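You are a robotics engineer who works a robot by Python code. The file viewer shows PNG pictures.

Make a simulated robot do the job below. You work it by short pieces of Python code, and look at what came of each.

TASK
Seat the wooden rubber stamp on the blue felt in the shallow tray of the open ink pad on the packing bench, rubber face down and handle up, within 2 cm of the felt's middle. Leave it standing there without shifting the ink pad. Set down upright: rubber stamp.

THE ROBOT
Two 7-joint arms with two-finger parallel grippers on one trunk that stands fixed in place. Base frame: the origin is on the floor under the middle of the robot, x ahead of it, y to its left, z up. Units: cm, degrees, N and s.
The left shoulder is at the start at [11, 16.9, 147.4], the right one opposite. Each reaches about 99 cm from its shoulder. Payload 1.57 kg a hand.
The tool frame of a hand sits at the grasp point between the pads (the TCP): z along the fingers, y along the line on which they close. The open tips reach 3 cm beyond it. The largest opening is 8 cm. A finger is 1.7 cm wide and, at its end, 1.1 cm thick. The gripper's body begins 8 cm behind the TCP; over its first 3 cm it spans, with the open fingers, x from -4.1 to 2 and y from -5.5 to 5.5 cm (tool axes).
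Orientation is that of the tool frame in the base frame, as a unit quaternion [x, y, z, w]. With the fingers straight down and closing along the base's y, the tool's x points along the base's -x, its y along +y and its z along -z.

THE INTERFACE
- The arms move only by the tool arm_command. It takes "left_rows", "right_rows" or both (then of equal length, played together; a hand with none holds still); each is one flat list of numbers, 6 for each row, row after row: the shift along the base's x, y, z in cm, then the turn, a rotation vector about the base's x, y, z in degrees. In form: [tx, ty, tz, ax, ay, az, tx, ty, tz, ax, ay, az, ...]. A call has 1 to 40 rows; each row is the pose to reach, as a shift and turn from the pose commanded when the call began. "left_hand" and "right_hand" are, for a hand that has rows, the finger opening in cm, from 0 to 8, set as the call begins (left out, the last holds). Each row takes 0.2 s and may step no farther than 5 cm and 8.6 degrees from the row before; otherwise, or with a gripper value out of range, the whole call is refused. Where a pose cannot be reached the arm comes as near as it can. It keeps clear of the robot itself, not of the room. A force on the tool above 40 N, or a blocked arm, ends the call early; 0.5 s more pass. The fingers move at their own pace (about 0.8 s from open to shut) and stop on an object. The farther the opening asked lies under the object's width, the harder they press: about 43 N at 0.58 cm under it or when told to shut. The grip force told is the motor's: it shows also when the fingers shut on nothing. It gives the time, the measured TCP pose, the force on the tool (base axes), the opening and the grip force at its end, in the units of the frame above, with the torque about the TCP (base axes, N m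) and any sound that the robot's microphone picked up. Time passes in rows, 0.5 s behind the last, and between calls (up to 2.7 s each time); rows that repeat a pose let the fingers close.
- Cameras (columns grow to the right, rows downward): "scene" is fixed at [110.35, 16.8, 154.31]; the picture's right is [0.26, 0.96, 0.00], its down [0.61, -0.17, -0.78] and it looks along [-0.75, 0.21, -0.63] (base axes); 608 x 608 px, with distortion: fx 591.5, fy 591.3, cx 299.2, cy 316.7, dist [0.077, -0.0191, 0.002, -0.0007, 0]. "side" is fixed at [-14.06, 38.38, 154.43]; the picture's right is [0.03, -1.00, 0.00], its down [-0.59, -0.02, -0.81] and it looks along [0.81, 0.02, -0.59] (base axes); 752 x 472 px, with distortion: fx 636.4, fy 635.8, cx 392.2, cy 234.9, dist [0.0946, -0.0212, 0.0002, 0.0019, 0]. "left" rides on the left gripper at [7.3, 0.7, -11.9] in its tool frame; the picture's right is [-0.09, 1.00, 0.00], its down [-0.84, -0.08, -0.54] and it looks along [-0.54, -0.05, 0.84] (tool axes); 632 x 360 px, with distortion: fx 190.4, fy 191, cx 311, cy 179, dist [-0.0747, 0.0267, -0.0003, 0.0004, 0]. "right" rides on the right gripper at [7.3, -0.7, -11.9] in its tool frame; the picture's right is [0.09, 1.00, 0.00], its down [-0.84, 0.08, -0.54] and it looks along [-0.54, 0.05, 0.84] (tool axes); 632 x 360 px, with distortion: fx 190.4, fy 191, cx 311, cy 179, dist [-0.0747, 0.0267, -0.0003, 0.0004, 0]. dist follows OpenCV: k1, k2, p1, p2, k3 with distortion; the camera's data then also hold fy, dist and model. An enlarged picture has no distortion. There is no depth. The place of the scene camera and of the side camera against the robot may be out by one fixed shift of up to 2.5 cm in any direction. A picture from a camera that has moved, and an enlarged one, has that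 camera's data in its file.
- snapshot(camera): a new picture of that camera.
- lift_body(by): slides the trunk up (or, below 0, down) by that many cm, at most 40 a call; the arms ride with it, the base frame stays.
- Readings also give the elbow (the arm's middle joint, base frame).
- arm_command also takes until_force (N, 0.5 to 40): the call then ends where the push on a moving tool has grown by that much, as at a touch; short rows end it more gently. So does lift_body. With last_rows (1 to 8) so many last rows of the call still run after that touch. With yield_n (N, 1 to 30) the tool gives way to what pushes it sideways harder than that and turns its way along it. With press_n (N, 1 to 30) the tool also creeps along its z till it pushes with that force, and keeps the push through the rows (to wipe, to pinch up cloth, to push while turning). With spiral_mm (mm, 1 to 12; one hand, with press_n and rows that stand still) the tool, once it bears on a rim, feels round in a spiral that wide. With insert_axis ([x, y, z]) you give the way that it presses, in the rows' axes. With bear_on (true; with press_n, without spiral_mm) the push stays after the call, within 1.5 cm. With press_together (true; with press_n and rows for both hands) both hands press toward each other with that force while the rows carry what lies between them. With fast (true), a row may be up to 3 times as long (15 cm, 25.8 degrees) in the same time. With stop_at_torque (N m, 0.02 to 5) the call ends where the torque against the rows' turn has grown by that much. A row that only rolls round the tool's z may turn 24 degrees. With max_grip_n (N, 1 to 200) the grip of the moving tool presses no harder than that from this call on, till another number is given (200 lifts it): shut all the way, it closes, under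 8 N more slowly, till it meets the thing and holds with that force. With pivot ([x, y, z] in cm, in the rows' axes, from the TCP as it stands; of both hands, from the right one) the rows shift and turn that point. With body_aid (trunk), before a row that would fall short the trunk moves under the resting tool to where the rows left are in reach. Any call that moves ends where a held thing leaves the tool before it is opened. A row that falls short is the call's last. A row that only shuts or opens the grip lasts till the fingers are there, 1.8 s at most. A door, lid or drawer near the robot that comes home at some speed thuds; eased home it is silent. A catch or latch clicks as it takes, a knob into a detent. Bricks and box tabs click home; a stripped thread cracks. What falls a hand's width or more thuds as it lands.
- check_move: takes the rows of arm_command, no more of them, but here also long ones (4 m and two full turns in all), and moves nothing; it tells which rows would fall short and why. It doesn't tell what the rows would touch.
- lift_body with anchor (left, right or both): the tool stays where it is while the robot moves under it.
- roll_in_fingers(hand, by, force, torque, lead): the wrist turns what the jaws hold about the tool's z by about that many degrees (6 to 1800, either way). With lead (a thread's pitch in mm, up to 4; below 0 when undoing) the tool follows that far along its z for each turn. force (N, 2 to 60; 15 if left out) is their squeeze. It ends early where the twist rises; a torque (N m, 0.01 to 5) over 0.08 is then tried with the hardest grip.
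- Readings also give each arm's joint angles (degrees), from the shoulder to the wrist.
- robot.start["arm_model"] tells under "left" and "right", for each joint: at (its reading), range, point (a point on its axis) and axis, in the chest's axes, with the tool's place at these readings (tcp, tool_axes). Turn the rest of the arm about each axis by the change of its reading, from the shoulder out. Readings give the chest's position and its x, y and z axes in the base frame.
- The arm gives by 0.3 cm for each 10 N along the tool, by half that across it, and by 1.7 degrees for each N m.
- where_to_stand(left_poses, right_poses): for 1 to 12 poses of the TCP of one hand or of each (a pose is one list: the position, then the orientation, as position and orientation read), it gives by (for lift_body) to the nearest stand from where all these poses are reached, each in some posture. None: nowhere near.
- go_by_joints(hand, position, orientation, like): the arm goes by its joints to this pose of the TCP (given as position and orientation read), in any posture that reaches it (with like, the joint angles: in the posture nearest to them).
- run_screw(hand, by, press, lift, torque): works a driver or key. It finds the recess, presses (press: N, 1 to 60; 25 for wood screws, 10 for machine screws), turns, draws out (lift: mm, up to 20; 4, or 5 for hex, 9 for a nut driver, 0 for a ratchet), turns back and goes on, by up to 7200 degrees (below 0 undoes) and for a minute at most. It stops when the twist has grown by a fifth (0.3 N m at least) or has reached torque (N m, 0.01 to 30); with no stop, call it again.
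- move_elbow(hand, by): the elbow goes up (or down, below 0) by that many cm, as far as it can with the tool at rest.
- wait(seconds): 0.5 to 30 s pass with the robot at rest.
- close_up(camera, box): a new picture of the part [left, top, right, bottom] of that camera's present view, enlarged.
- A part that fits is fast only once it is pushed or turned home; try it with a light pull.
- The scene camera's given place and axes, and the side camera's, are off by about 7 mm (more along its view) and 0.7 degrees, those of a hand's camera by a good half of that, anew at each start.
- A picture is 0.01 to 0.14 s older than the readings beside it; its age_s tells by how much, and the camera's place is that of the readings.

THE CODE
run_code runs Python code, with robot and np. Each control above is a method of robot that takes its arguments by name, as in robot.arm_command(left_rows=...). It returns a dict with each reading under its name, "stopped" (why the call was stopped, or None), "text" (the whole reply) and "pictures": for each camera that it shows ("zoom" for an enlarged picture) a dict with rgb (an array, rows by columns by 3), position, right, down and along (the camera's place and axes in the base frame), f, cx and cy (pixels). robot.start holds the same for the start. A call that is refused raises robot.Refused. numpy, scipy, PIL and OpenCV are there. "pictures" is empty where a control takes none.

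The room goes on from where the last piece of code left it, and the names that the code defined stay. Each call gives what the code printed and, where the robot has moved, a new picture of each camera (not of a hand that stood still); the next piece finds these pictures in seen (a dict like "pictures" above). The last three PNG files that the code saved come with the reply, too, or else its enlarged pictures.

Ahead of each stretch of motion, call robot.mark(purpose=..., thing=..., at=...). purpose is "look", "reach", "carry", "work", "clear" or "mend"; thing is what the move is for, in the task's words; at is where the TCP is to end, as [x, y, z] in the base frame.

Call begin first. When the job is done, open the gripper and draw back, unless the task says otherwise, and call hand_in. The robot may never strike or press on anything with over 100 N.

Request:
begin()

```text
The code runs in /workdir/runs/start0.
time: 0.0
left_position: [65.57, 16.98, 120.62]
left_orientation: [0.0, 1.0, -0.001, 0.0]
left_force: [0.0, 0.1, 0.4]
left_torque: [-0.01, 0.02, -0.02]
left_grip_width: 7.97
left_gripper_force: 0.0
left_joint angles: [48.4, 36.1, -30.2, 5.2, 18.2, -39.6, 19.7]
left_elbow: [47.23, 23.44, 142.34]
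right_position: [59.31, 5.37, 120.71]
right_orientation: [0.0, 1.0, -0.001, -0.001]
right_force: [0.1, 0.4, 0.2]
right_torque: [0.01, 0.02, 0.01]
right_grip_width: 8.03
right_gripper_force: 0.1
right_joint angles: [28.8, 36.7, -33.1, 5.5, 21.1, -39.6, 46.7]
right_elbow: [45.33, -8.66, 142.53]
trunk travel left (down, up): [-78.8, 10.2]
chest position: [0.55, 0.16, 138.83]
chest axes: [[1.0, -0.0004, -0.0033], [0.0004, 1.0, -0.0006], [0.0033, 0.0006, 1.0]]
at 0 s; pictures: scene, right, left, side
```

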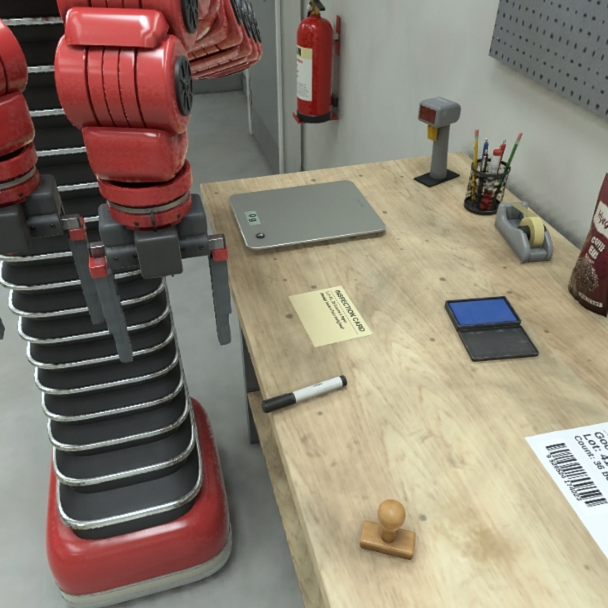

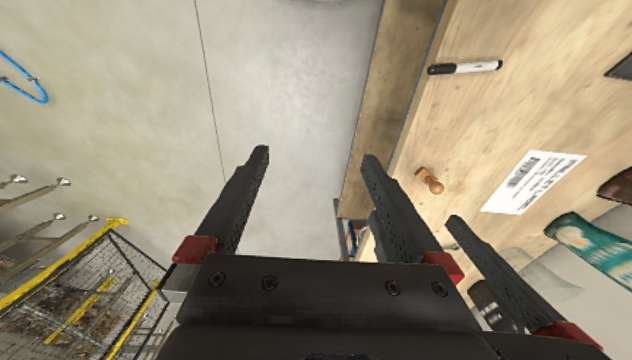

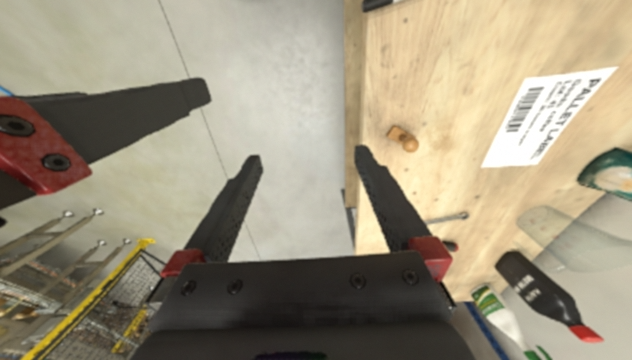

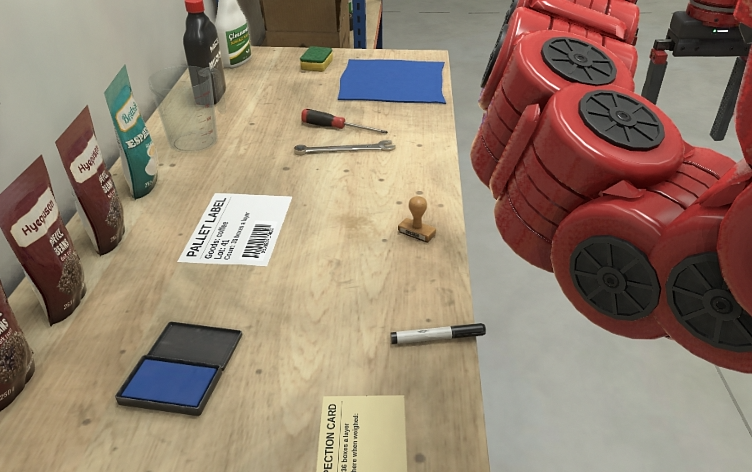

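```python
from PIL import Image
import cv2, json
print(robot.start.keys())
for k,v in robot.start['pictures'].items():
    print(k,{a:b for a,b in v.items() if a!='rgb'})
Z={}
for n,(c,b) in dict(sc_st=('scene',[340,480,440,580]),sc_pad=('scene',[430,270,550,390]),si_st=('side',[376,180,456,260])).items():
    r=robot.close_up(camera=c,box=b)
    Z[n]=r['pictures']['zoom']
    print(n,{a:b for a,b in Z[n].items() if a!='rgb'},Z[n]['rgb'].shape)
    Image.fromarray(Z[n]['rgb']).save(n+'.png')
print(robot.start['arm_model'])
```

```text
dict_keys(['stopped', 'text', 'time', 'left_position', 'left_orientation', 'left_force', 'left_torque', 'left_grip_width', 'left_gripper_force', 'left_joint angles', 'left_elbow', 'right_position', 'right_orientation', 'right_force', 'right_torque', 'right_grip_width', 'right_gripper_force', 'right_joint angles', 'right_elbow', 'trunk travel left (down, up)', 'chest position', 'chest axes', 'pictures', 'arm_model'])
scene {'position': array([110.35,  16.8 , 154.31]), 'right': array([0.2647, 0.9643, 0.    ]), 'down': array([ 0.6062, -0.1664, -0.7777]), 'along': array([-0.75  ,  0.2058, -0.6286]), 'f': 591.5, 'cx': 299.2, 'cy': 316.7, 'fy': 591.3, 'dist': array([ 0.077 , -0.0191,  0.002 , -0.0007,  0.    ]), 'model': 'radial', 'age_s': 0.046}
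right {'position': array([ 51.87,   4.57, 132.65]), 'right': array([-8.95e-02,  9.96e-01, -2.00e-04]), 'down': array([0.8377, 0.0754, 0.5409]), 'along': array([ 0.5387,  0.0483, -0.8411]), 'f': 190.4, 'cx': 311.0, 'cy': 179.0, 'fy': 191.0, 'dist': array([-0.0747,  0.0267, -0.0003,  0.0004,  0.    ]), 'model': 'radial', 'age_s': 0.02}
left {'position': array([ 58.14,  17.6 , 132.5 ]), 'right': array([9.220e-02, 9.957e-01, 4.000e-04]), 'down': array([ 0.8367, -0.0777,  0.5422]), 'along': array([ 0.5399, -0.0496, -0.8403]), 'f': 190.4, 'cx': 311.0, 'cy': 179.0, 'fy': 191.0, 'dist': array([-0.0747,  0.0267, -0.0003,  0.0004,  0.    ]), 'model': 'radial', 'age_s': 0.045}
side {'position': array([-14.06,  38.38, 154.43]), 'right': array([ 0.0301, -0.9995,  0.    ]), 'down': array([-0.5902, -0.0178, -0.8071]), 'along': array([ 0.8067,  0.0243, -0.5905]), 'f': 636.4, 'cx': 392.2, 'cy': 234.9, 'fy': 635.8, 'dist': array([ 0.0946, -0.0212,  0.0002,  0.0019,  0.    ]), 'model': 'radial', 'age_s': 0.042}
sc_st {'position': array([110.35,  16.8 , 154.31]), 'right': array([0.2647, 0.9643, 0.    ]), 'down': array([ 0.6062, -0.1664, -0.7777]), 'along': array([-0.75  ,  0.2058, -0.6286]), 'f': 3624.2, 'cx': -246.4, 'cy': -984.2, 'age_s': 0.046} (608, 608, 3)
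sc_pad {'position': array([110.35,  16.8 , 154.31]), 'right': array([0.2647, 0.9643, 0.    ]), 'down': array([ 0.6062, -0.1664, -0.7777]), 'along': array([-0.75  ,  0.2058, -0.6286]), 'f': 3008.5, 'cx': -657.5, 'cy': 237.1, 'age_s': 0.046} (608, 608, 3)
si_st {'position': array([-14.06,  38.38, 154.43]), 'right': array([ 0.0301, -0.9995,  0.    ]), 'down': array([-0.5902, -0.0178, -0.8071]), 'along': array([ 0.8067,  0.0243, -0.5905]), 'f': 3747.7, 'cx': 235.9, 'cy': 323.4, 'age_s': 0.042} (472, 752, 3)
{'left': {'at': [48.36, 36.12, -30.17, 5.23, 18.17, -39.61, 19.71], 'range': [[-141.0, 141.0], [-24.0, 37.0], [-36.0, 36.0], [-17.0, 37.0], [-164.0, 164.0], [-39.0, 39.0], [-172.0, 172.0]], 'point': [[10.51, 16.85, 8.6], [16.46, 23.5, -6.28], [25.38, 29.19, -2.87], [46.53, 23.31, 3.7], [51.26, 21.61, 6.51], [64.55, 16.85, 3.7], [64.59, 16.85, -2.3]], 'axis': [[-0.0033, -0.0006, 1.0], [2.2419, -1.9934, 0.0063], [-0.4247, -0.4716, 1.8966], [-0.7089, -3.7803, -1.0987], [-0.8218, 0.2957, -0.4871], [-1.0119, -2.8242, -0.0072], [-0.0059, -0.0004, 1.0]], 'slides': [False, False, False, False, False, False, False], 'tcp': [64.68, 16.86, -17.8], 'tool_axes': [[-1.0, 0.0001, -0.0059], [0.0001, 1.0, 0.0004], [0.0059, 0.0004, -1.0]]}, 'right': {'at': [28.76, 36.74, -33.13, 5.51, 21.09, -39.55, 46.69], 'range': [[-141.0, 141.0], [-24.0, 37.0], [-36.0, 36.0], [-17.0, 37.0], [-164.0, 164.0], [-39.0, 39.0], [-172.0, 172.0]], 'point': [[10.51, -17.02, 8.58], [18.42, -21.33, -6.15], [28.62, -23.34, -2.45], [45.09, -8.73, 3.85], [48.54, -5.06, 6.64], [58.24, 5.2, 3.79], [58.27, 5.21, -2.21]], 'axis': [[0.0033, 0.0006, -1.0], [-1.4433, -2.63, -0.0063], [0.6123, -0.3315, -1.8749], [2.2332, -3.0653, 1.2714], [0.5997, 0.6375, 0.4836], [2.1815, -2.0593, 0.0093], [0.0053, 0.0011, -1.0]], 'slides':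 [False, False, False, False, False, False, False], 'tcp': [58.35, 5.22, -17.71], 'tool_axes': [[-1.0, 0.0007, -0.0053], [0.0007, 1.0, 0.0011], [0.0053, 0.0011, -1.0]]}}
at 0 s; pictures: sc_st.png, sc_pad.png, si_st.png
```

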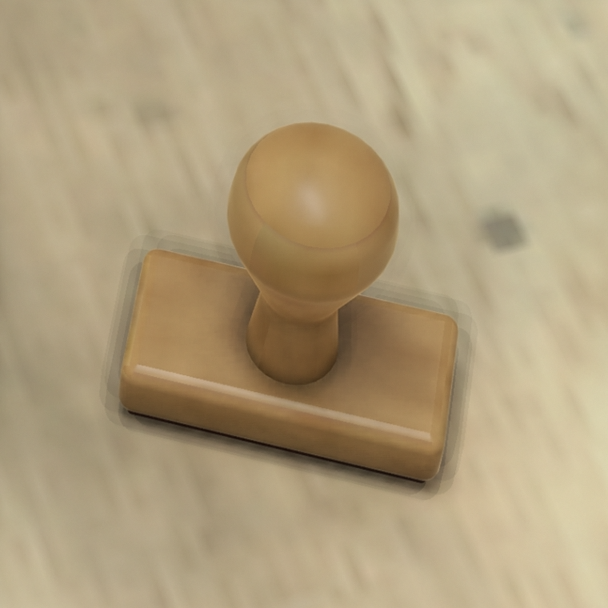

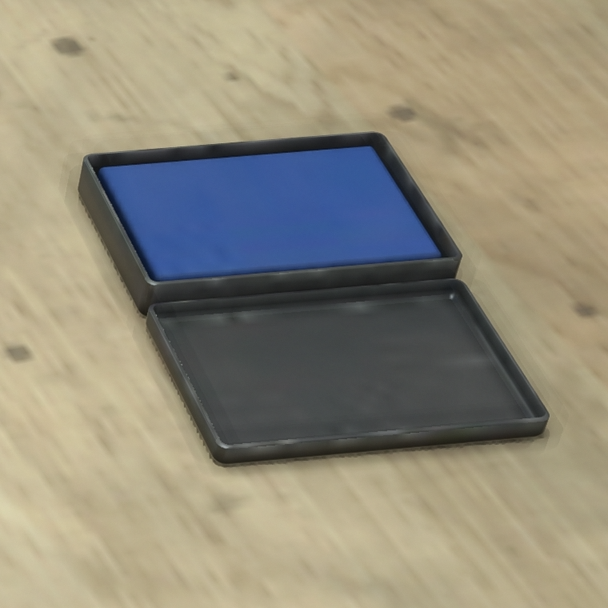

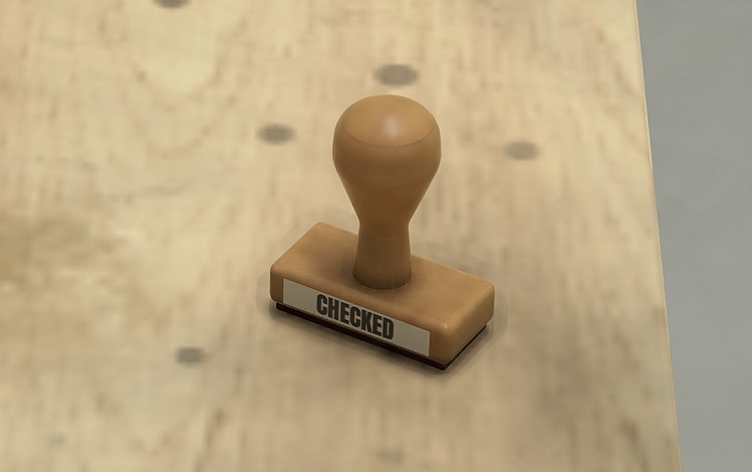

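```python
for n,(c,b) in dict(si_pad=('side',[100,305,260,425]),l_st=('left',[370,105,440,175]),r_st=('right',[395,150,465,215])).items():
    r=robot.close_up(camera=c,box=b)
    Z[n]=r['pictures']['zoom']
    print(n,{a:b for a,b in Z[n].items() if a!='rgb'},Z[n]['rgb'].shape)
    Image.fromarray(Z[n]['rgb']).save(n+'.png')
```

```text
si_pad {'position': array([-14.06,  38.38, 154.43]), 'right': array([ 0.0301, -0.9995,  0.    ]), 'down': array([-0.5902, -0.0178, -0.8071]), 'along': array([ 0.8067,  0.0243, -0.5905]), 'f': 2517.2, 'cx': 1203.0, 'cy': -272.8, 'age_s': 0.042} (472, 752, 3)
l_st {'position': array([ 58.14,  17.6 , 132.5 ]), 'right': array([9.220e-02, 9.957e-01, 4.000e-04]), 'down': array([ 0.8367, -0.0777,  0.5422]), 'along': array([ 0.5399, -0.0496, -0.8403]), 'f': 938.3, 'cx': -160.3, 'cy': 377.3, 'age_s': 0.045} (357, 632, 3)
r_st {'position': array([ 51.87,   4.57, 132.65]), 'right': array([-8.95e-02,  9.96e-01, -2.00e-04]), 'down': array([0.8377, 0.0754, 0.5409]), 'along': array([ 0.5387,  0.0483, -0.8411]), 'f': 1009.0, 'cx': -334.9, 'cy': 159.3, 'age_s': 0.02} (357, 632, 3)
at 0 s; pictures: si_pad.png, l_st.png, r_st.png
```

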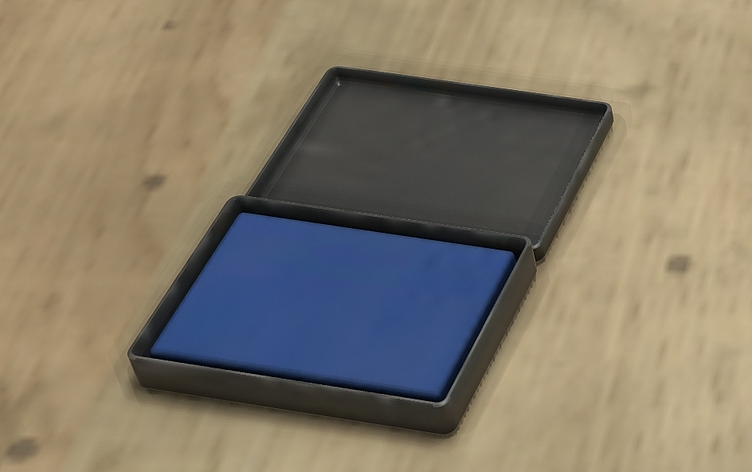

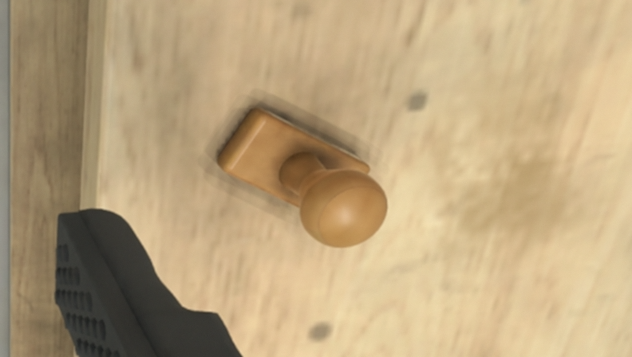

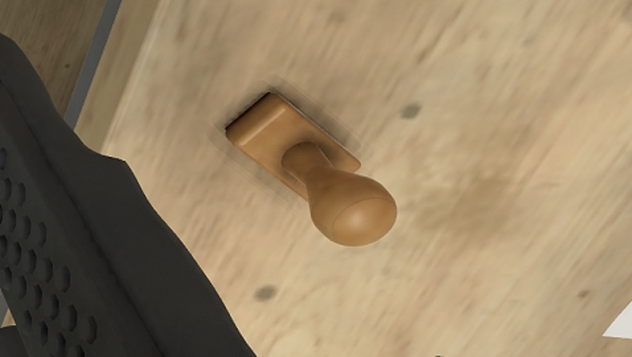

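```python
def ray(c,u,v):
    if 'dist' in c and c.get('dist') is not None:
        K=np.array([[c['f'],0,c['cx']],[0,c.get('fy',c['f']),c['cy']],[0,0,1]])
        x,y=cv2.undistortPoints(np.array([[[u,v]]],float),K,np.array(c['dist']))[0,0]
    else:
        x,y=(u-c['cx'])/c['f'],(v-c['cy'])/c['f']
    d=x*c['right']+y*c['down']+c['along']
    return np.array(c['position']),d/np.linalg.norm(d)
def tri(obs):
    A=np.zeros((3,3));b=np.zeros(3);R=[ray(*o) for o in obs]
    for p,d in R:
        M=np.eye(3)-np.outer(d,d);A+=M;b+=M@p
    X=np.linalg.solve(A,b)
    return X,[round(float(np.linalg.norm(np.cross(X-p,d))),2) for p,d in R]
def onz(c,u,v,z):
    p,d=ray(c,u,v);return p+d*(z-p[2])/d[2]
def proj(c,X):
    q=np.array(X)-c['position'];x,y,z=q@c['right'],q@c['down'],q@c['along']
    if 'dist' in c:
        K=np.array([[c['f'],0,c['cx']],[0,c.get('fy',c['f']),c['cy']],[0,0,1]])
        return cv2.projectPoints(np.array([[x,y,z]],float),np.zeros(3),np.zeros(3),K,np.array(c['dist']))[0][0,0]
    return np.array([c['f']*x/z+c['cx'],c['f']*y/z+c['cy']])
np.set_printoptions(precision=2,suppress=True)
kn=dict(sc_st=(313,208),si_st=(386,149),l_st=(344,208),r_st=(354,207))
kA=dict(sc_st=(503,231),si_st=(190,355),l_st=(417,101),r_st=(411,111))
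for nm,D in (('knob',kn),('A',kA)):
    for s in (['sc_st','si_st'],['l_st','r_st'],list(D)):
        print(nm,s,*tri([(Z[k],*D[k]) for k in s]))
F=[]
for a,b in [((99,167),(444,398)),((372,146),(150,354)),((441,257),(240,212)),((156,280),(516,252))]:
    X,e=tri([(Z['sc_pad'],*a),(Z['si_pad'],*b)]);F.append(X);print(X,e)
F=np.array(F);print(F.mean(0),[np.linalg.norm(F[i]-F[(i+1)%4]) for i in range(4)])
for a,b in [((18,353),(679,264)),((587,310),(153,182)),((402,113),(22,448))]:
    print('knot',*tri([(Z['sc_pad'],*a),(Z['si_pad'],*b)]))
```

```text
knob ['sc_st', 'si_st'] [76.06 36.87 94.81] [0.1, 0.1]
knob ['l_st', 'r_st'] [74.63 36.57 96.95] [0.13, 0.13]
knob ['sc_st', 'si_st', 'l_st', 'r_st'] [75.66 37.27 95.18] [0.62, 0.5, 0.21, 0.75]
A ['sc_st', 'si_st'] [74.09 42.46 88.76] [0.08, 0.08]
A ['l_st', 'r_st'] [72.5  41.72 91.39] [0.05, 0.05]
A ['sc_st', 'si_st', 'l_st', 'r_st'] [73.59 42.83 89.13] [0.68, 0.47, 0.32, 0.73]
[37.1  64.14 90.16] [0.14, 0.14]
[38.53 74.03 90.17] [0.08, 0.08]
[44.65 73.13 90.18] [0.01, 0.01]
[43.19 63.29 90.15] [0.05, 0.05]
[40.87 68.65 90.16] [np.float64(9.996932056389255), np.float64(6.181059113912305), np.float64(9.943560266713147), np.float64(6.145868338020128)]
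knot [44.01 58.1  88.81] [0.05, 0.05]
knot [47.15 77.41 88.91] [0.05, 0.05]
knot [35.65 77.3  88.94] [0.01, 0.01]
at 0 s; pictures: none, as the robot has not moved
```

```python
S=robot.start['pictures']
for h in ('left','right'):
    p=np.array(robot.start[h+'_position'])
    for s in (-1,1):
        X=p+[0,s*4.55,-3]
        print(h,s,X,proj(S['scene'],X),proj(S['side'],X))
for n,(c,b) in dict(sc_f=('scene',[70,220,250,400]),si_f=('side',[620,20,752,160])).items():
    r=robot.close_up(camera=c,box=b)
    Z[n]=r['pictures']['zoom']
    print(n,{a:b for a,b in Z[n].items() if a!='rgb'},Z[n]['rgb'].shape)
    Image.fromarray(Z[n]['rgb']).save(n+'.png')
    for h in ('left','right'):
        p=np.array(robot.start[h+'_position'])
        for s in (-1,1):
            print(h,s,proj(Z[n],p+[0,s*4.55,-3]))
```

```text
left -1 [ 65.57  12.43 117.62] [127.51 339.39] [606.79 107.71]
left 1 [ 65.57  21.53 117.62] [224.23 322.9 ] [536.7  107.53]
right -1 [ 59.31   0.82 117.71] [ -1.35 318.89] [717.17 128.88]
right 1 [ 59.31   9.92 117.71] [ 98.36 303.56] [639.89 128.78]
sc_f {'position': array([110.35,  16.8 , 154.31]), 'right': array([0.26, 0.96, 0.  ]), 'down': array([ 0.61, -0.17, -0.78]), 'along': array([-0.75,  0.21, -0.63]), 'f': 2002.0, 'cx': 770.2, 'cy': 326.8, 'age_s': 0.046} (608, 608, 3)
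left -1 [193.21 402.76]
left 1 [516.84 347.68]
right -1 [-228.06  333.1 ]
right 1 [ 96.59 282.27]
si_f {'position': array([-14.06,  38.38, 154.43]), 'right': array([ 0.03, -1.  ,  0.  ]), 'down': array([-0.59, -0.02, -0.81]), 'along': array([ 0.81,  0.02, -0.59]), 'f': 2179.5, 'cx': -563.6, 'cy': 720.9, 'age_s': 0.042} (472, 752, 3)
left -1 [159.99 291.19]
left 1 [-73.56 288.17]
right -1 [519.9  366.61]
right 1 [269.67 363.18]
at 0 s; pictures: sc_f.png, si_f.png
```

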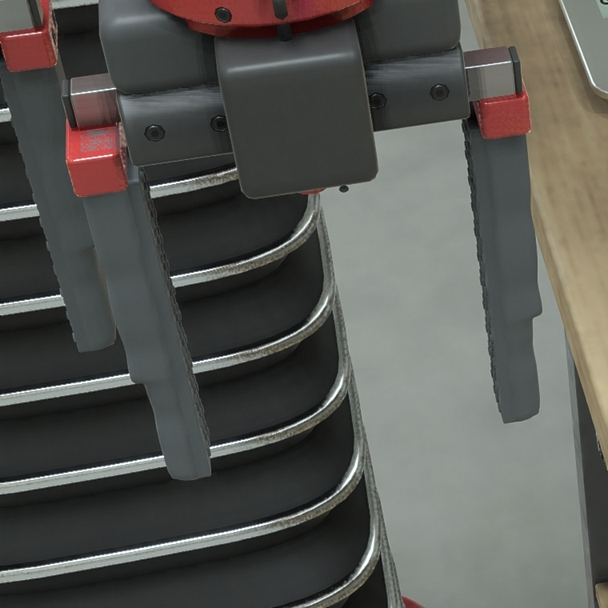

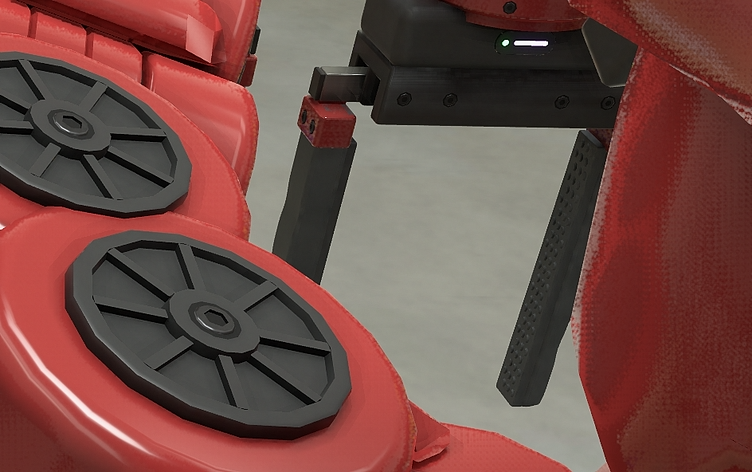

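```python
from scipy.spatial.transform import Rotation as Rot
zt=88.8
# rubber bottom edges
a=onz(Z['sc_st'],128,413,zt);b=onz(Z['sc_st'],425,483,zt);print(a,b,np.linalg.norm(b-a),np.degrees(np.arctan2(*(b-a)[1::-1])))
a2=onz(Z['si_st'],444,371,zt);b2=onz(Z['si_st'],276,309,zt);c2=onz(Z['si_st'],488,326,zt);print(a2,b2,c2,np.linalg.norm(b2-a2),np.linalg.norm(c2-a2),np.degrees(np.arctan2(*(b2-a2)[1::-1])))
print('centre',(b2+c2)/2)
print('neck base',*tri([(Z['sc_st'],293,345),(Z['si_st'],383,272)]))
print('top',*tri([(Z['sc_st'],319,183),(Z['si_st'],388,121)]))
print('rim',*tri([(Z['sc_pad'],84,157),(Z['si_pad'],448,405)]),*tri([(Z['sc_pad'],381,133),(Z['si_pad'],130,354)]))
print('felt yaw',np.degrees(np.arctan2(*(F[1]-F[0]+F[2]-F[3])[1::-1])))
off=np.array([-0.6,0.2,1.7])
def Q(yaw,tilt=0):
    return (Rot.from_euler('z',yaw,degrees=True)*Rot.from_euler('y',-tilt,degrees=True)*Rot.from_quat([0,1,0,0]))
G=np.array([76.06,36.87,94.81])+off; P=F.mean(0)+off+[0,0,6.0]
print(G,P)
for y in (-25,0,25,50):
    poses=[list(G)+list(Q(y).as_quat()),list(G+[0,0,8])+list(Q(y).as_quat()),list(P)+list(Q(y+17).as_quat()),list(P+[0,0,10])+list(Q(y+17).as_quat())]
    print(y,robot.where_to_stand(left_poses=[[float(x) for x in p] for p in poses])['text'])
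```

```text
[75.85 33.82 88.8 ] [78.72 38.82 88.8 ] 5.75832874948207 60.12190885900977
[73.43 34.95 88.8 ] [76.36 39.91 88.8 ] [75.69 33.61 88.8 ] 5.7610534864446965 2.6257197515684085 59.44198129598837
centre [76.03 36.76 88.8 ]
neck base [76.19 36.86 90.38] [0.11, 0.11]
top [76.13 36.85 95.73] [0.12, 0.12]
rim [36.65 63.8  90.36] [0.09, 0.09] [38.26 74.49 90.46] [0.06, 0.06]
felt yaw 81.6743816535629
[75.46 37.07 96.51] [40.27 68.85 97.86]
-25 by: None
0 by: None
25 by: None
50 by: None
at 0 s; pictures: scene, side
```

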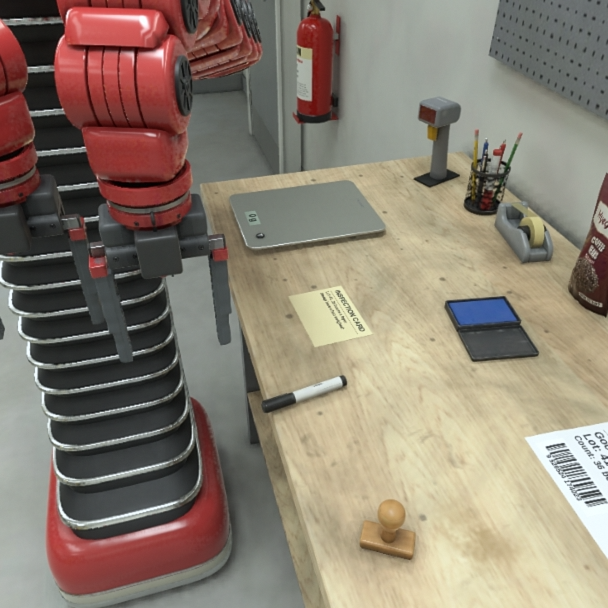

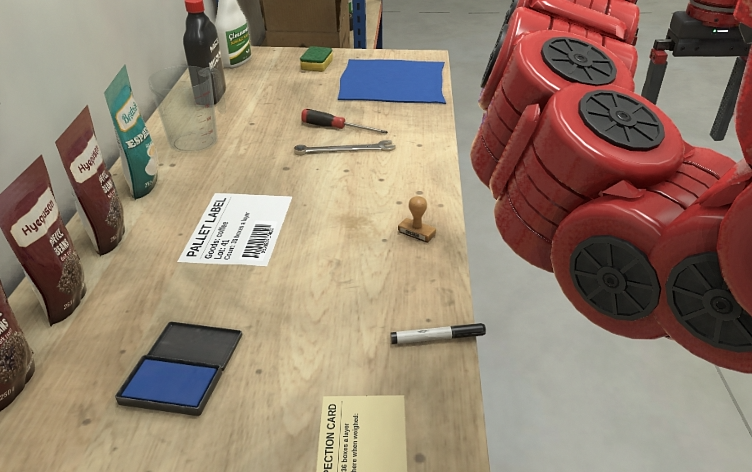

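```python
def pose(p,R): return [float(x) for x in list(p)+list(R.as_quat())]
for nm,p,y in (('G',G,17),('G+8',G+[0,0,8],17),('P',P,45),('P+8',P+[0,0,8],45)):
    print(nm,[(t,robot.where_to_stand(left_poses=[pose(p,Q(y,t))])['text']) for t in (0,10,20,30,45,60)])
print(Q(17,20).apply([0,0,1]))
```

```text
G [(0, 'by: None'), (10, 'by: None'), (20, 'by: -20.0'), (30, 'by: -10.0'), (45, 'by: -10.0'), (60, 'by: -10.0')]
G+8 [(0, 'by: None'), (10, 'by: None'), (20, 'by: -10.0'), (30, 'by: 0.0'), (45, 'by: 0.0'), (60, 'by: 0.0')]
P [(0, 'by: -20.0'), (10, 'by: -10.0'), (20, 'by: 0.0'), (30, 'by: 0.0'), (45, 'by: 0.0'), (60, 'by: 0.0')]
P+8 [(0, 'by: -10.0'), (10, 'by: 0.0'), (20, 'by: 0.0'), (30, 'by: 0.0'), (45, 'by: 0.0'), (60, 'by: 0.0')]
[ 0.33  0.1  -0.94]
at 0 s; pictures: scene, side
```

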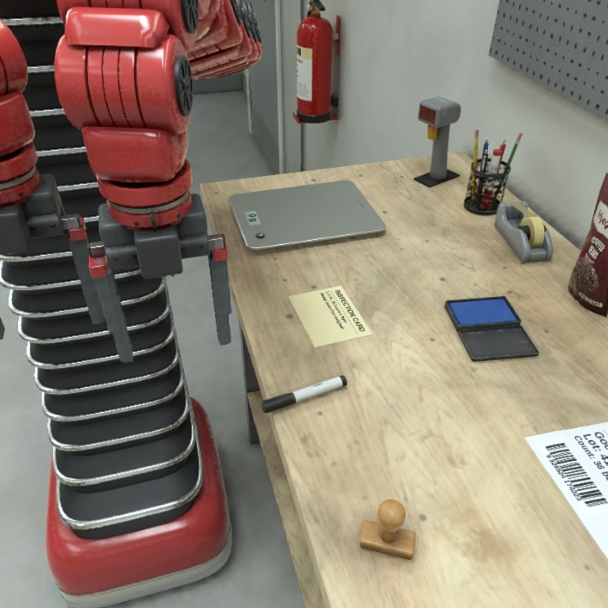

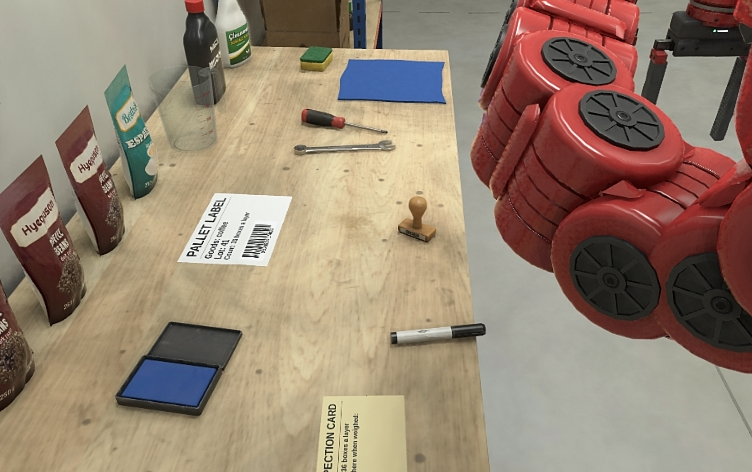

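```python
from scipy.optimize import least_squares
M=robot.start['arm_model']['left']
at=np.array(M['at']);rg=np.array(M['range']);pt=np.array(M['point']);ax=np.array(M['axis'])
Cp=np.array(robot.start['chest position']);CA=np.array(robot.start['chest axes']).T
def fk(q,dz=0):
    R=np.eye(3);t=np.zeros(3)
    for i in range(7):
        Ri=Rot.from_rotvec(ax[i]*np.radians(q[i]-at[i])).as_matrix()
        t=t+R@(pt[i]-Ri@pt[i]);R=R@Ri
    return Cp+[0,0,dz]+CA@(R@np.array(M['tcp'])+t), CA@R@np.array(M['tool_axes']).T
print(fk(at))
mid=rg.mean(1);hw=(rg[:,1]-rg[:,0])/2
def ik(p,R,dz,q0):
    def f(q):
        pp,RR=fk(q,dz)
        return np.r_[pp-p,np.degrees(Rot.from_matrix(RR@R.as_matrix().T).as_rotvec())*0.5,0.1*((q-mid)/hw)**3]
    s=least_squares(f,np.clip(q0,rg[:,0]+.01,rg[:,1]-.01),bounds=(rg[:,0],rg[:,1]))
    return s.x,np.linalg.norm(s.fun[:6])
for dz in (-10,-15,-20):
  for t in (25,30,35):
    print(dz,t)
    q=at
    for p,y in ((G+[-3,-1.5,8],25),(G,25),(P+[0,0,6],47),(P,47)):
        q,e=ik(p,Q(y,t),dz,q);print('   ',q.round(0),round(e,2))
print(robot.where_to_stand(left_poses=[pose(G,Q(25,30)),pose(G+[0,0,8],Q(25,30)),pose(P,Q(47,30)),pose(P+[0,0,8],Q(47,30))])['text'])
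```

```text
(array([ 65.18,  16.98, 120.81]), array([[-1.,  0.,  0.],
       [ 0.,  1., -0.],
       [-0., -0., -1.]]))
-10 25
    [ 48.  36. -23.  -3.   2. -22.  23.] 0.0
    [ 43.  29. -19.   2. -11. -23.  21.] 0.0
    [ 28.  35.  29.  -2.   2. -24. -40.] 0.0
    [ 36.  33.  25.  -5.  10. -19. -43.] 0.0
-10 30
    [-19.  31.  27.   4.   2. -26. -11.] 0.0
    [ -6.  27.  19.   4.   8. -24.  -5.] 0.0
    [ 33.  37.  27.  -6.   3. -19. -43.] 0.0
    [ 39.  34.  25.  -7.  16. -15. -51.] 0.0
-10 35
    [ 51.  37. -27.  -6.  -0. -16.  31.] 0.0
    [ 43.  31. -21.  -4. -17. -15.  33.] 0.0
    [ 74.  37.   2. -17.  51.  -7. -77.] 0.0
    [ 41.  34.  26. -10.  27. -12. -67.] 0.0
-15 25
    [ 60.  35. -30.   4.   2. -30.  27.] 0.0
    [ 47.  31. -21.   2.  -7. -26.  22.] 0.0
    [ 21.  35.  32.   4.   2. -31. -39.] 0.0
    [ 30.  35.  28.  -3.   3. -23. -40.] 0.0
-15 30
    [ 63.  37. -32.   1.   5. -26.  30.] 0.0
    [ 48.  32. -23.  -1.  -8. -22.  26.] 0.0
    [ 18.  36.  35.   3.   3. -28. -42.] 0.0
    [ 36.  37.  25.  -7.   5. -18. -44.] 0.0
-15 35
    [ 68.  37. -36.   2.   2. -25.  34.] 0.29
    [ 45.  33. -22.  -4. -10. -17.  30.] 0.0
    [ 71.  37.   6. -17.  59.  -7. -90.] 4.12
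    [ 50.  37.  19. -12.  18. -11. -55.] 0.0
-20 25
    [ 60.  35. -29.   7.   3. -35.  26.] 0.0
    [ 49.  32. -23.   4.  -4. -29.  21.] 0.0
    [122.  37. -36.   7.  20. -33.   9.] 0.22
    [119.  37. -36.   3.  19. -27.   5.] 0.61
-20 30
    [ 66.  35. -34.   8.  -1. -34.  29.] 0.0
    [ 54.  33. -26.   2.  -5. -26.  26.] 0.0
    [122.  37. -36.   7.  21. -32.   8.] 1.62
    [120.  37. -36.   2.  20. -25.   3.] 1.84
-20 35
    [ 70.  37. -36.   6.   3. -30.  32.] 0.27
    [ 48.  36. -23.  -3.  -3. -19.  27.] 0.0
    [ 15.  37.  36.   5.   3. -31. -42.] 0.41
    [ 18.  37.  36.   0.   5. -24. -47.] 0.21
by: -10.0
at 0 s; pictures: scene, side
```

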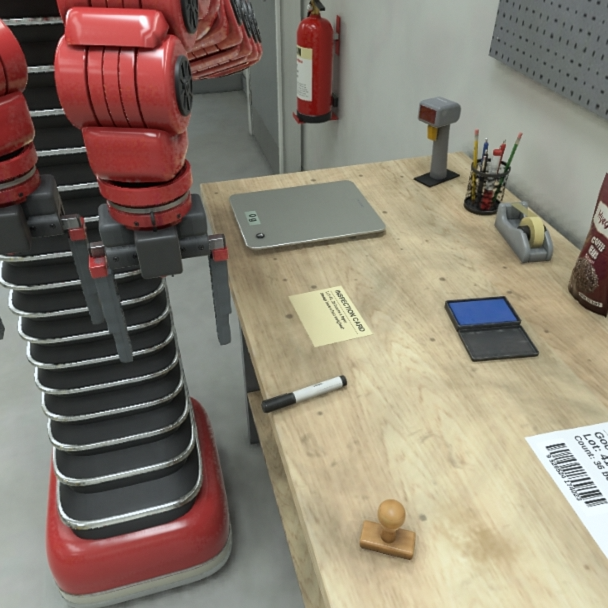

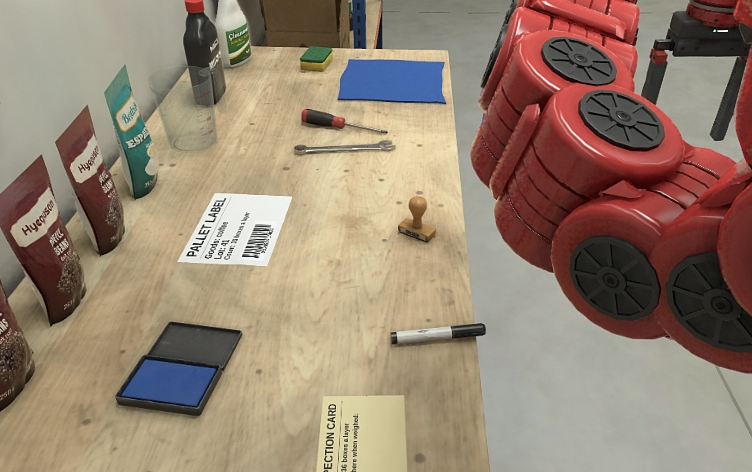

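```python
TILT=25
print(robot.where_to_stand(left_poses=[pose(G,Q(25,TILT)),pose(G+[0,0,8],Q(25,TILT)),pose(P,Q(47,TILT)),pose(P+[0,0,8],Q(47,TILT))])['text'])
def ease(n):
    s=np.arange(1,n+1)/n
    return 0.5*(1-np.cos(np.pi*s))*0.7+0.3*s
def mkrows(p0,R0,ps,Rs):
    rows=[]
    for p,R in zip(ps,Rs):
        rows+=list(np.array(p)-p0)+list((R*R0.inv()).as_rotvec(degrees=True))
    return [round(float(x),3) for x in rows]
def bez(pts,s):
    pts=[np.array(p,float) for p in pts]
    while len(pts)>1: pts=[(1-s)*a+s*b for a,b in zip(pts,pts[1:])]
    return pts[0]
def path(pts,R0,R1,n):
    rv=(R1*R0.inv()).as_rotvec();ss=ease(n)
    return mkrows(np.array(pts[0]),R0,[bez(pts,s) for s in ss],[Rot.from_rotvec(rv*s)*R0 for s in ss])
RG=Q(25,TILT);zg=RG.apply([0,0,1])
PRE=G-8*zg
robot.mark(purpose='reach',thing='rubber stamp',at=[float(x) for x in PRE])
r=robot.lift_body(by=-10);print(r['text'])
p0=np.array(r['left_position']);R0=Rot.from_quat(r['left_orientation'])
rows=path([p0,PRE-5*zg,PRE],R0,RG,9)
c=robot.check_move(left_rows=rows);print(c['text'])
```

```text
by: -10.0
time: 1.8
left_position: [65.44, 16.98, 110.62]
left_orientation: [0.001, 1.0, -0.002, -0.001]
left_force: [-0.1, -0.1, 0.0]
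left_torque: [0.0, -0.02, 0.02]
left_grip_width: 7.97
left_gripper_force: 0.0
left_joint angles: [48.2, 36.1, -30.1, 5.2, 18.2, -39.6, 19.6]
left_elbow: [46.73, 23.33, 132.45]
right_position: [59.1, 5.25, 110.78]
right_orientation: [0.0, 1.0, -0.001, -0.001]
right_force: [0.3, 0.0, 0.4]
right_torque: [0.01, 0.02, 0.04]
right_grip_width: 8.03
right_gripper_force: 0.0
right_joint angles: [28.7, 36.7, -33.1, 5.5, 21.0, -39.6, 46.7]
right_elbow: [45.66, -8.32, 132.63]
trunk travel left (down, up): [-68.8, 20.2]
chest position: [0.39, 0.09, 128.98]
chest axes: [[1.0, 0.0, -0.0031], [0.0, 1.0, -0.0006], [0.0031, 0.0006, 1.0]]
every row is in reach
at 2 s; pictures: scene, right, left, side
```

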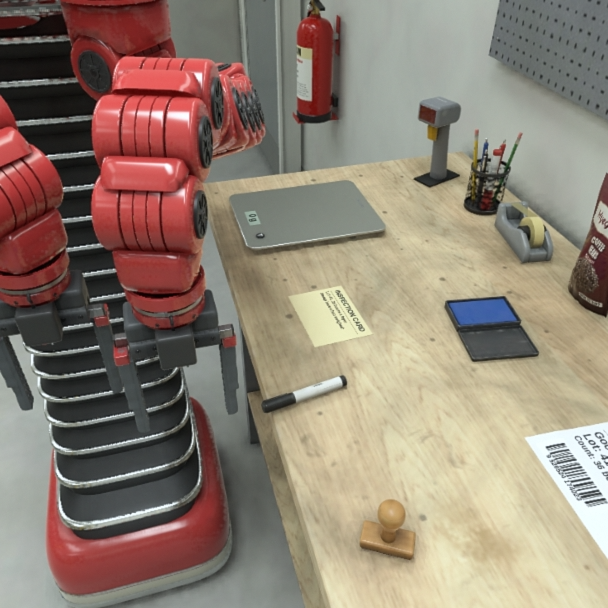

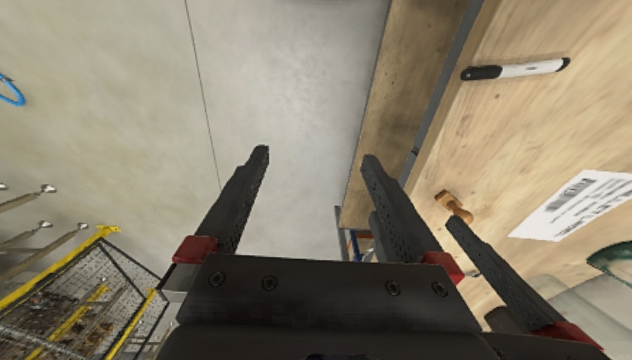

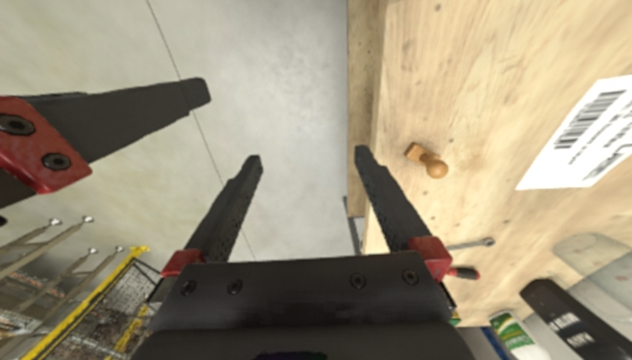

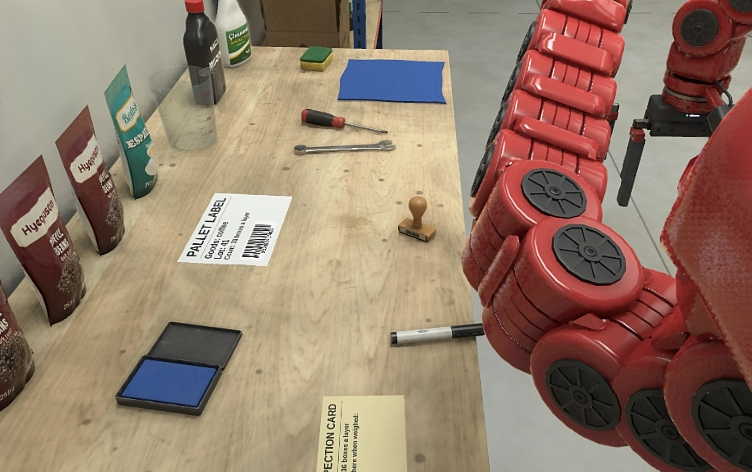

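```python
L1=seen['left']
print(np.abs(np.diff(np.vstack([np.zeros(6),np.array(rows).reshape(-1,6)]),axis=0)).max(0))
r=robot.arm_command(left_rows=rows,left_hand=7.0);print(r['text'])
cmd_p,cmd_R=PRE.copy(),RG
L2=r['pictures']['left'] if 'left' in r['pictures'] else robot.snapshot(camera='left')['pictures']['left']
u,v=proj(L2,G);print(u,v)
Z['l2']=robot.close_up(camera='left',box=[int(u-80),int(v-60),int(u+80),int(v+60)])['pictures']['zoom']
Z['sc2']=robot.close_up(camera='scene',box=[290,410,460,580])['pictures']['zoom']
for n in ('l2','sc2'): Image.fromarray(Z[n]['rgb']).save(n+'.png')
print(proj(Z['l2'],G))
```

```text
[1.17 3.59 1.11 0.88 3.82 3.84]
time: 4.8
left_position: [72.44, 35.74, 103.59]
left_orientation: [-0.216, 0.952, 0.05, 0.211]
left_force: [1.5, 0.0, 0.6]
left_torque: [0.04, 0.03, 0.04]
left_grip_width: 6.97
left_gripper_force: 0.1
left_joint angles: [67.6, 27.6, -36.2, 7.2, -18.8, -31.2, 23.8]
left_elbow: [43.41, 30.47, 122.11]
right_position: [59.04, 5.39, 110.77]
right_orientation: [0.0, 1.0, -0.001, -0.002]
right_force: [-0.1, -0.8, -0.3]
right_torque: [-0.03, 0.03, -0.02]
right_grip_width: 8.03
right_gripper_force: 0.1
right_joint angles: [28.6, 37.3, -32.8, 5.2, 22.7, -39.4, 46.6]
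right_elbow: [45.9, -8.56, 132.83]
left joints allow a turn about the tool's z of: [190.0, -160.0]
trunk travel left (down, up): [-68.8, 20.2]
chest position: [0.42, 0.08, 128.37]
chest axes: [[1.0, 0.0, -0.0033], [0.0, 1.0, -0.0009], [0.0033, 0.0009, 1.0]]
309.22023781635886 135.4747647114136
[317.   184.04]
at 5 s; pictures: scene, left, side, l2.png, sc2.png
```

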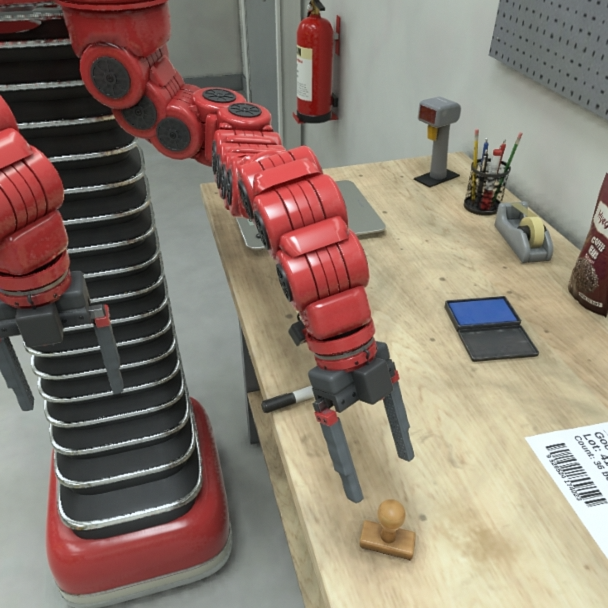

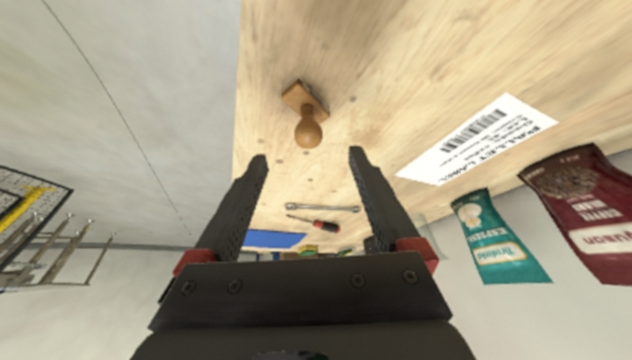

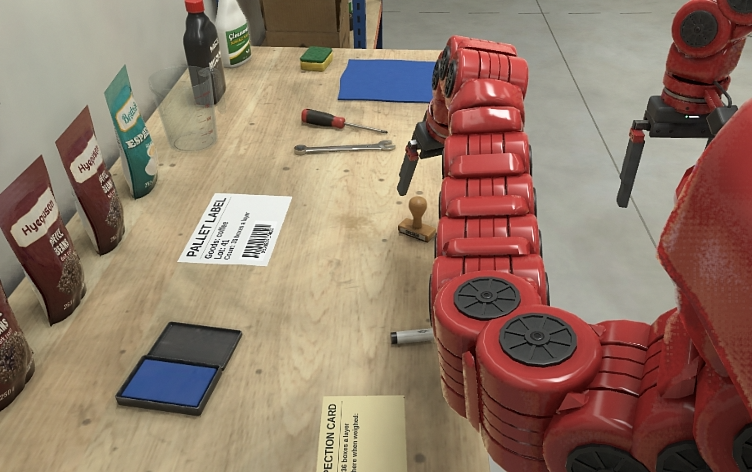

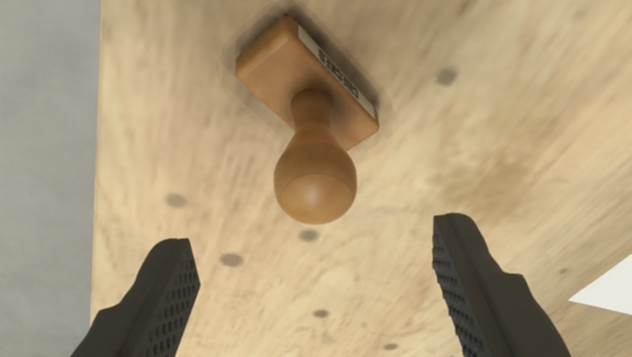

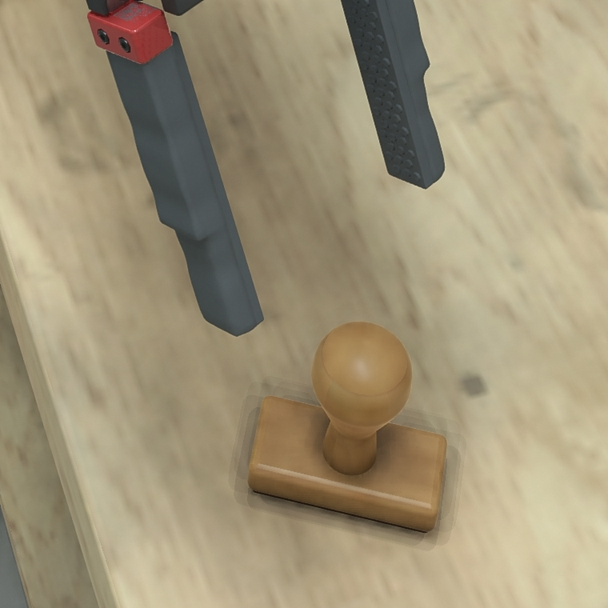

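```python
pm=np.array(r['left_position']);Rm=Rot.from_quat(r['left_orientation'])
Z['si2']=robot.close_up(camera='side',box=[370,150,470,250])['pictures']['zoom']
for n in ('sc2','si2'):
    im=Z[n]['rgb'].copy()
    for sy in (-1,1):
        for sx in (-1,1):
            for yy in (3.485,4.585):
                X=pm+Rm.apply([sx*.6,sy*yy,3])-off
                u,v=proj(Z[n],X);cv2.circle(im,(int(u),int(v)),2,(0,255,0),-1)
    Image.fromarray(im).save(n+'_o.png')
print(tri([(Z['l2'],315.5,182),(L1,436.5,168.5),(Z['l_st'],344,208)]))
print(tri([(Z['l2'],447,76),(Z['l_st'],417,101)]), np.array([74.09,42.46,88.76])+off)
print(np.linalg.norm(G-Z['l2']['position'])*41.5/Z['l2']['f'])
RP=Q(47,TILT)
rowsA=path([PRE,G],RG,RG,6)
ps=[bez([G,G+[0,0,9],P+[0,0,12],P+[0,0,3]],s) for s in ease(18)]
rv=(RP*RG.inv()).as_rotvec()
rowsB=mkrows(PRE,RG,ps+[P],[Rot.from_rotvec(rv*s)*RG for s in ease(18)]+[RP])
print(robot.check_move(left_rows=rowsA+rowsB)['text'])
```

```text
(array([75.11, 36.8 , 96.31]), [0.37, 0.39, 0.1])
(array([72.41, 41.53, 91.95]), [0.14, 0.14]) [73.49 42.66 90.46]
1.57681814243183
every row is in reach
at 5 s; pictures: scene, side, sc2_o.png, si2_o.png
```

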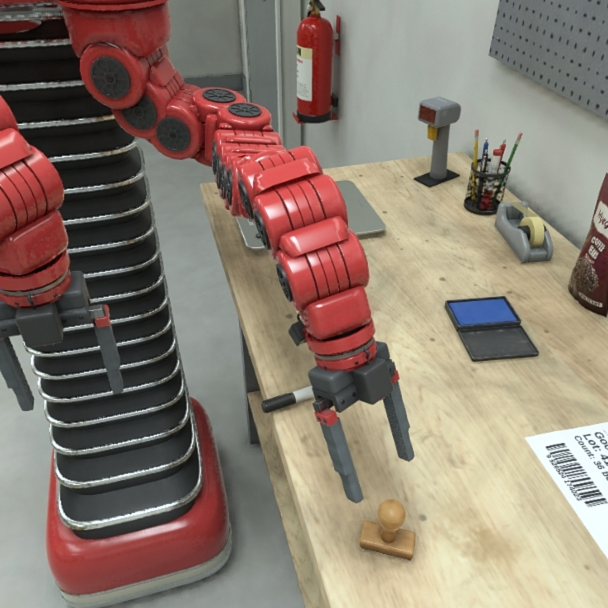

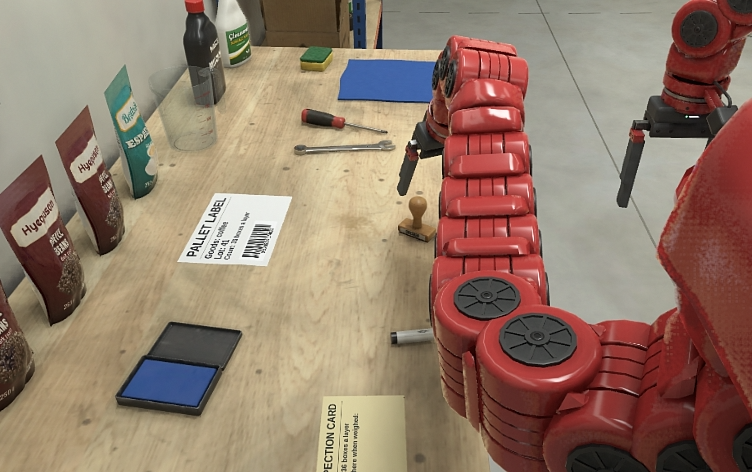

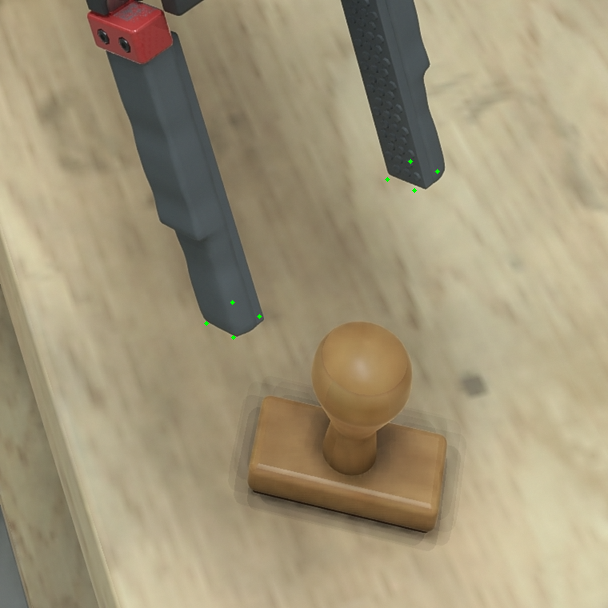

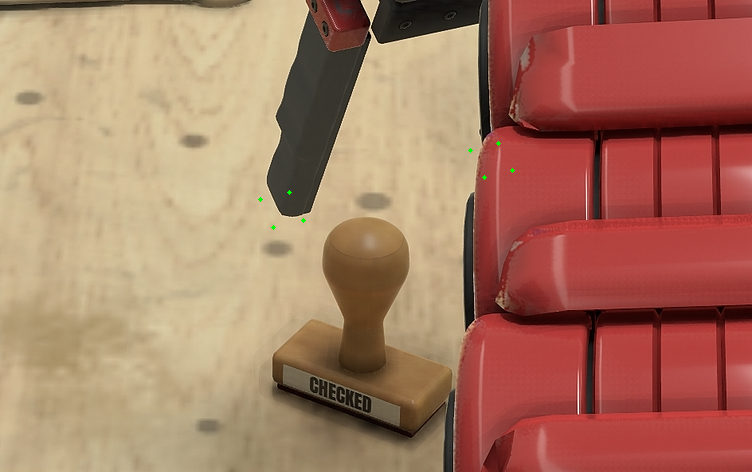

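```python
G=np.array([75.28,36.98,96.38])
robot.mark(purpose='reach',thing='rubber stamp',at=[float(x) for x in G])
r=robot.arm_command(left_rows=path([PRE,G],RG,RG,6),left_hand=6.0);print(r['text'])
if not r['stopped']:
    r=robot.arm_command(left_rows=[0,0,0,0,0,0],left_hand=0,max_grip_n=20);print(r['text'])
Z['l3']=robot.close_up(camera='left',box=[230,100,390,250])['pictures']['zoom']
Z['sc3']=robot.close_up(camera='scene',box=[330,460,450,580])['pictures']['zoom']
Z['si3']=robot.close_up(camera='side',box=[376,170,466,260])['pictures']['zoom']
for n in ('l3','sc3','si3'): Image.fromarray(Z[n]['rgb']).save(n+'.png')
```

```text
time: 7.1
left_position: [75.23, 37.0, 96.37]
left_orientation: [-0.215, 0.952, 0.049, 0.211]
left_force: [0.7, 0.3, 0.2]
left_torque: [0.03, 0.03, -0.01]
left_grip_width: 6.01
left_gripper_force: 0.0
left_joint angles: [56.4, 25.8, -28.2, 5.7, -20.1, -27.3, 21.2]
left_elbow: [46.08, 30.37, 118.17]
right_position: [59.06, 5.41, 110.81]
right_orientation: [0.0, 1.0, -0.001, -0.001]
right_force: [0.4, 0.2, -0.5]
right_torque: [0.01, 0.05, 0.0]
right_grip_width: 8.03
right_gripper_force: 0.1
right_joint angles: [28.6, 37.3, -32.9, 5.2, 22.6, -39.4, 46.6]
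right_elbow: [45.9, -8.56, 132.83]
left joints allow a turn about the tool's z of: [200.0, -160.0]
trunk travel left (down, up): [-68.8, 20.2]
chest position: [0.42, 0.08, 128.4]
chest axes: [[1.0, 0.0, -0.0032], [0.0, 1.0, -0.0009], [0.0032, 0.0009, 1.0]]
time: 9.2
left_position: [75.27, 36.98, 96.35]
left_orientation: [-0.213, 0.953, 0.047, 0.211]
left_force: [-0.4, -0.2, -0.4]
left_mean force: [0.04, 0.03, -0.21]
left_torque: [0.06, -0.02, 0.0]
left_grip_width: 3.0
left_gripper_force: 17.1
left_joint angles: [56.4, 25.8, -28.1, 5.7, -19.9, -27.3, 20.9]
left_elbow: [46.08, 30.37, 118.17]
right_position: [59.09, 5.39, 110.8]
right_orientation: [0.0, 1.0, -0.001, -0.001]
right_force: [-0.7, -0.3, 0.7]
right_mean force: [-0.15, -0.12, 0.12]
right_torque: [-0.01, 0.02, -0.03]
right_grip_width: 8.03
right_gripper_force: 0.0
right_joint angles: [28.6, 37.3, -32.9, 5.2, 22.6, -39.4, 46.6]
right_elbow: [45.9, -8.56, 132.83]
left joints allow a turn about the tool's z of: [200.0, -160.0]
trunk travel left (down, up): [-68.8, 20.2]
chest position: [0.44, 0.07, 128.4]
chest axes: [[1.0, 0.0, -0.0035], [0.0, 1.0, -0.0008], [0.0035, 0.0008, 1.0]]
at 9 s; pictures: scene, left, side, l3.png, sc3.png, si3.png
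```

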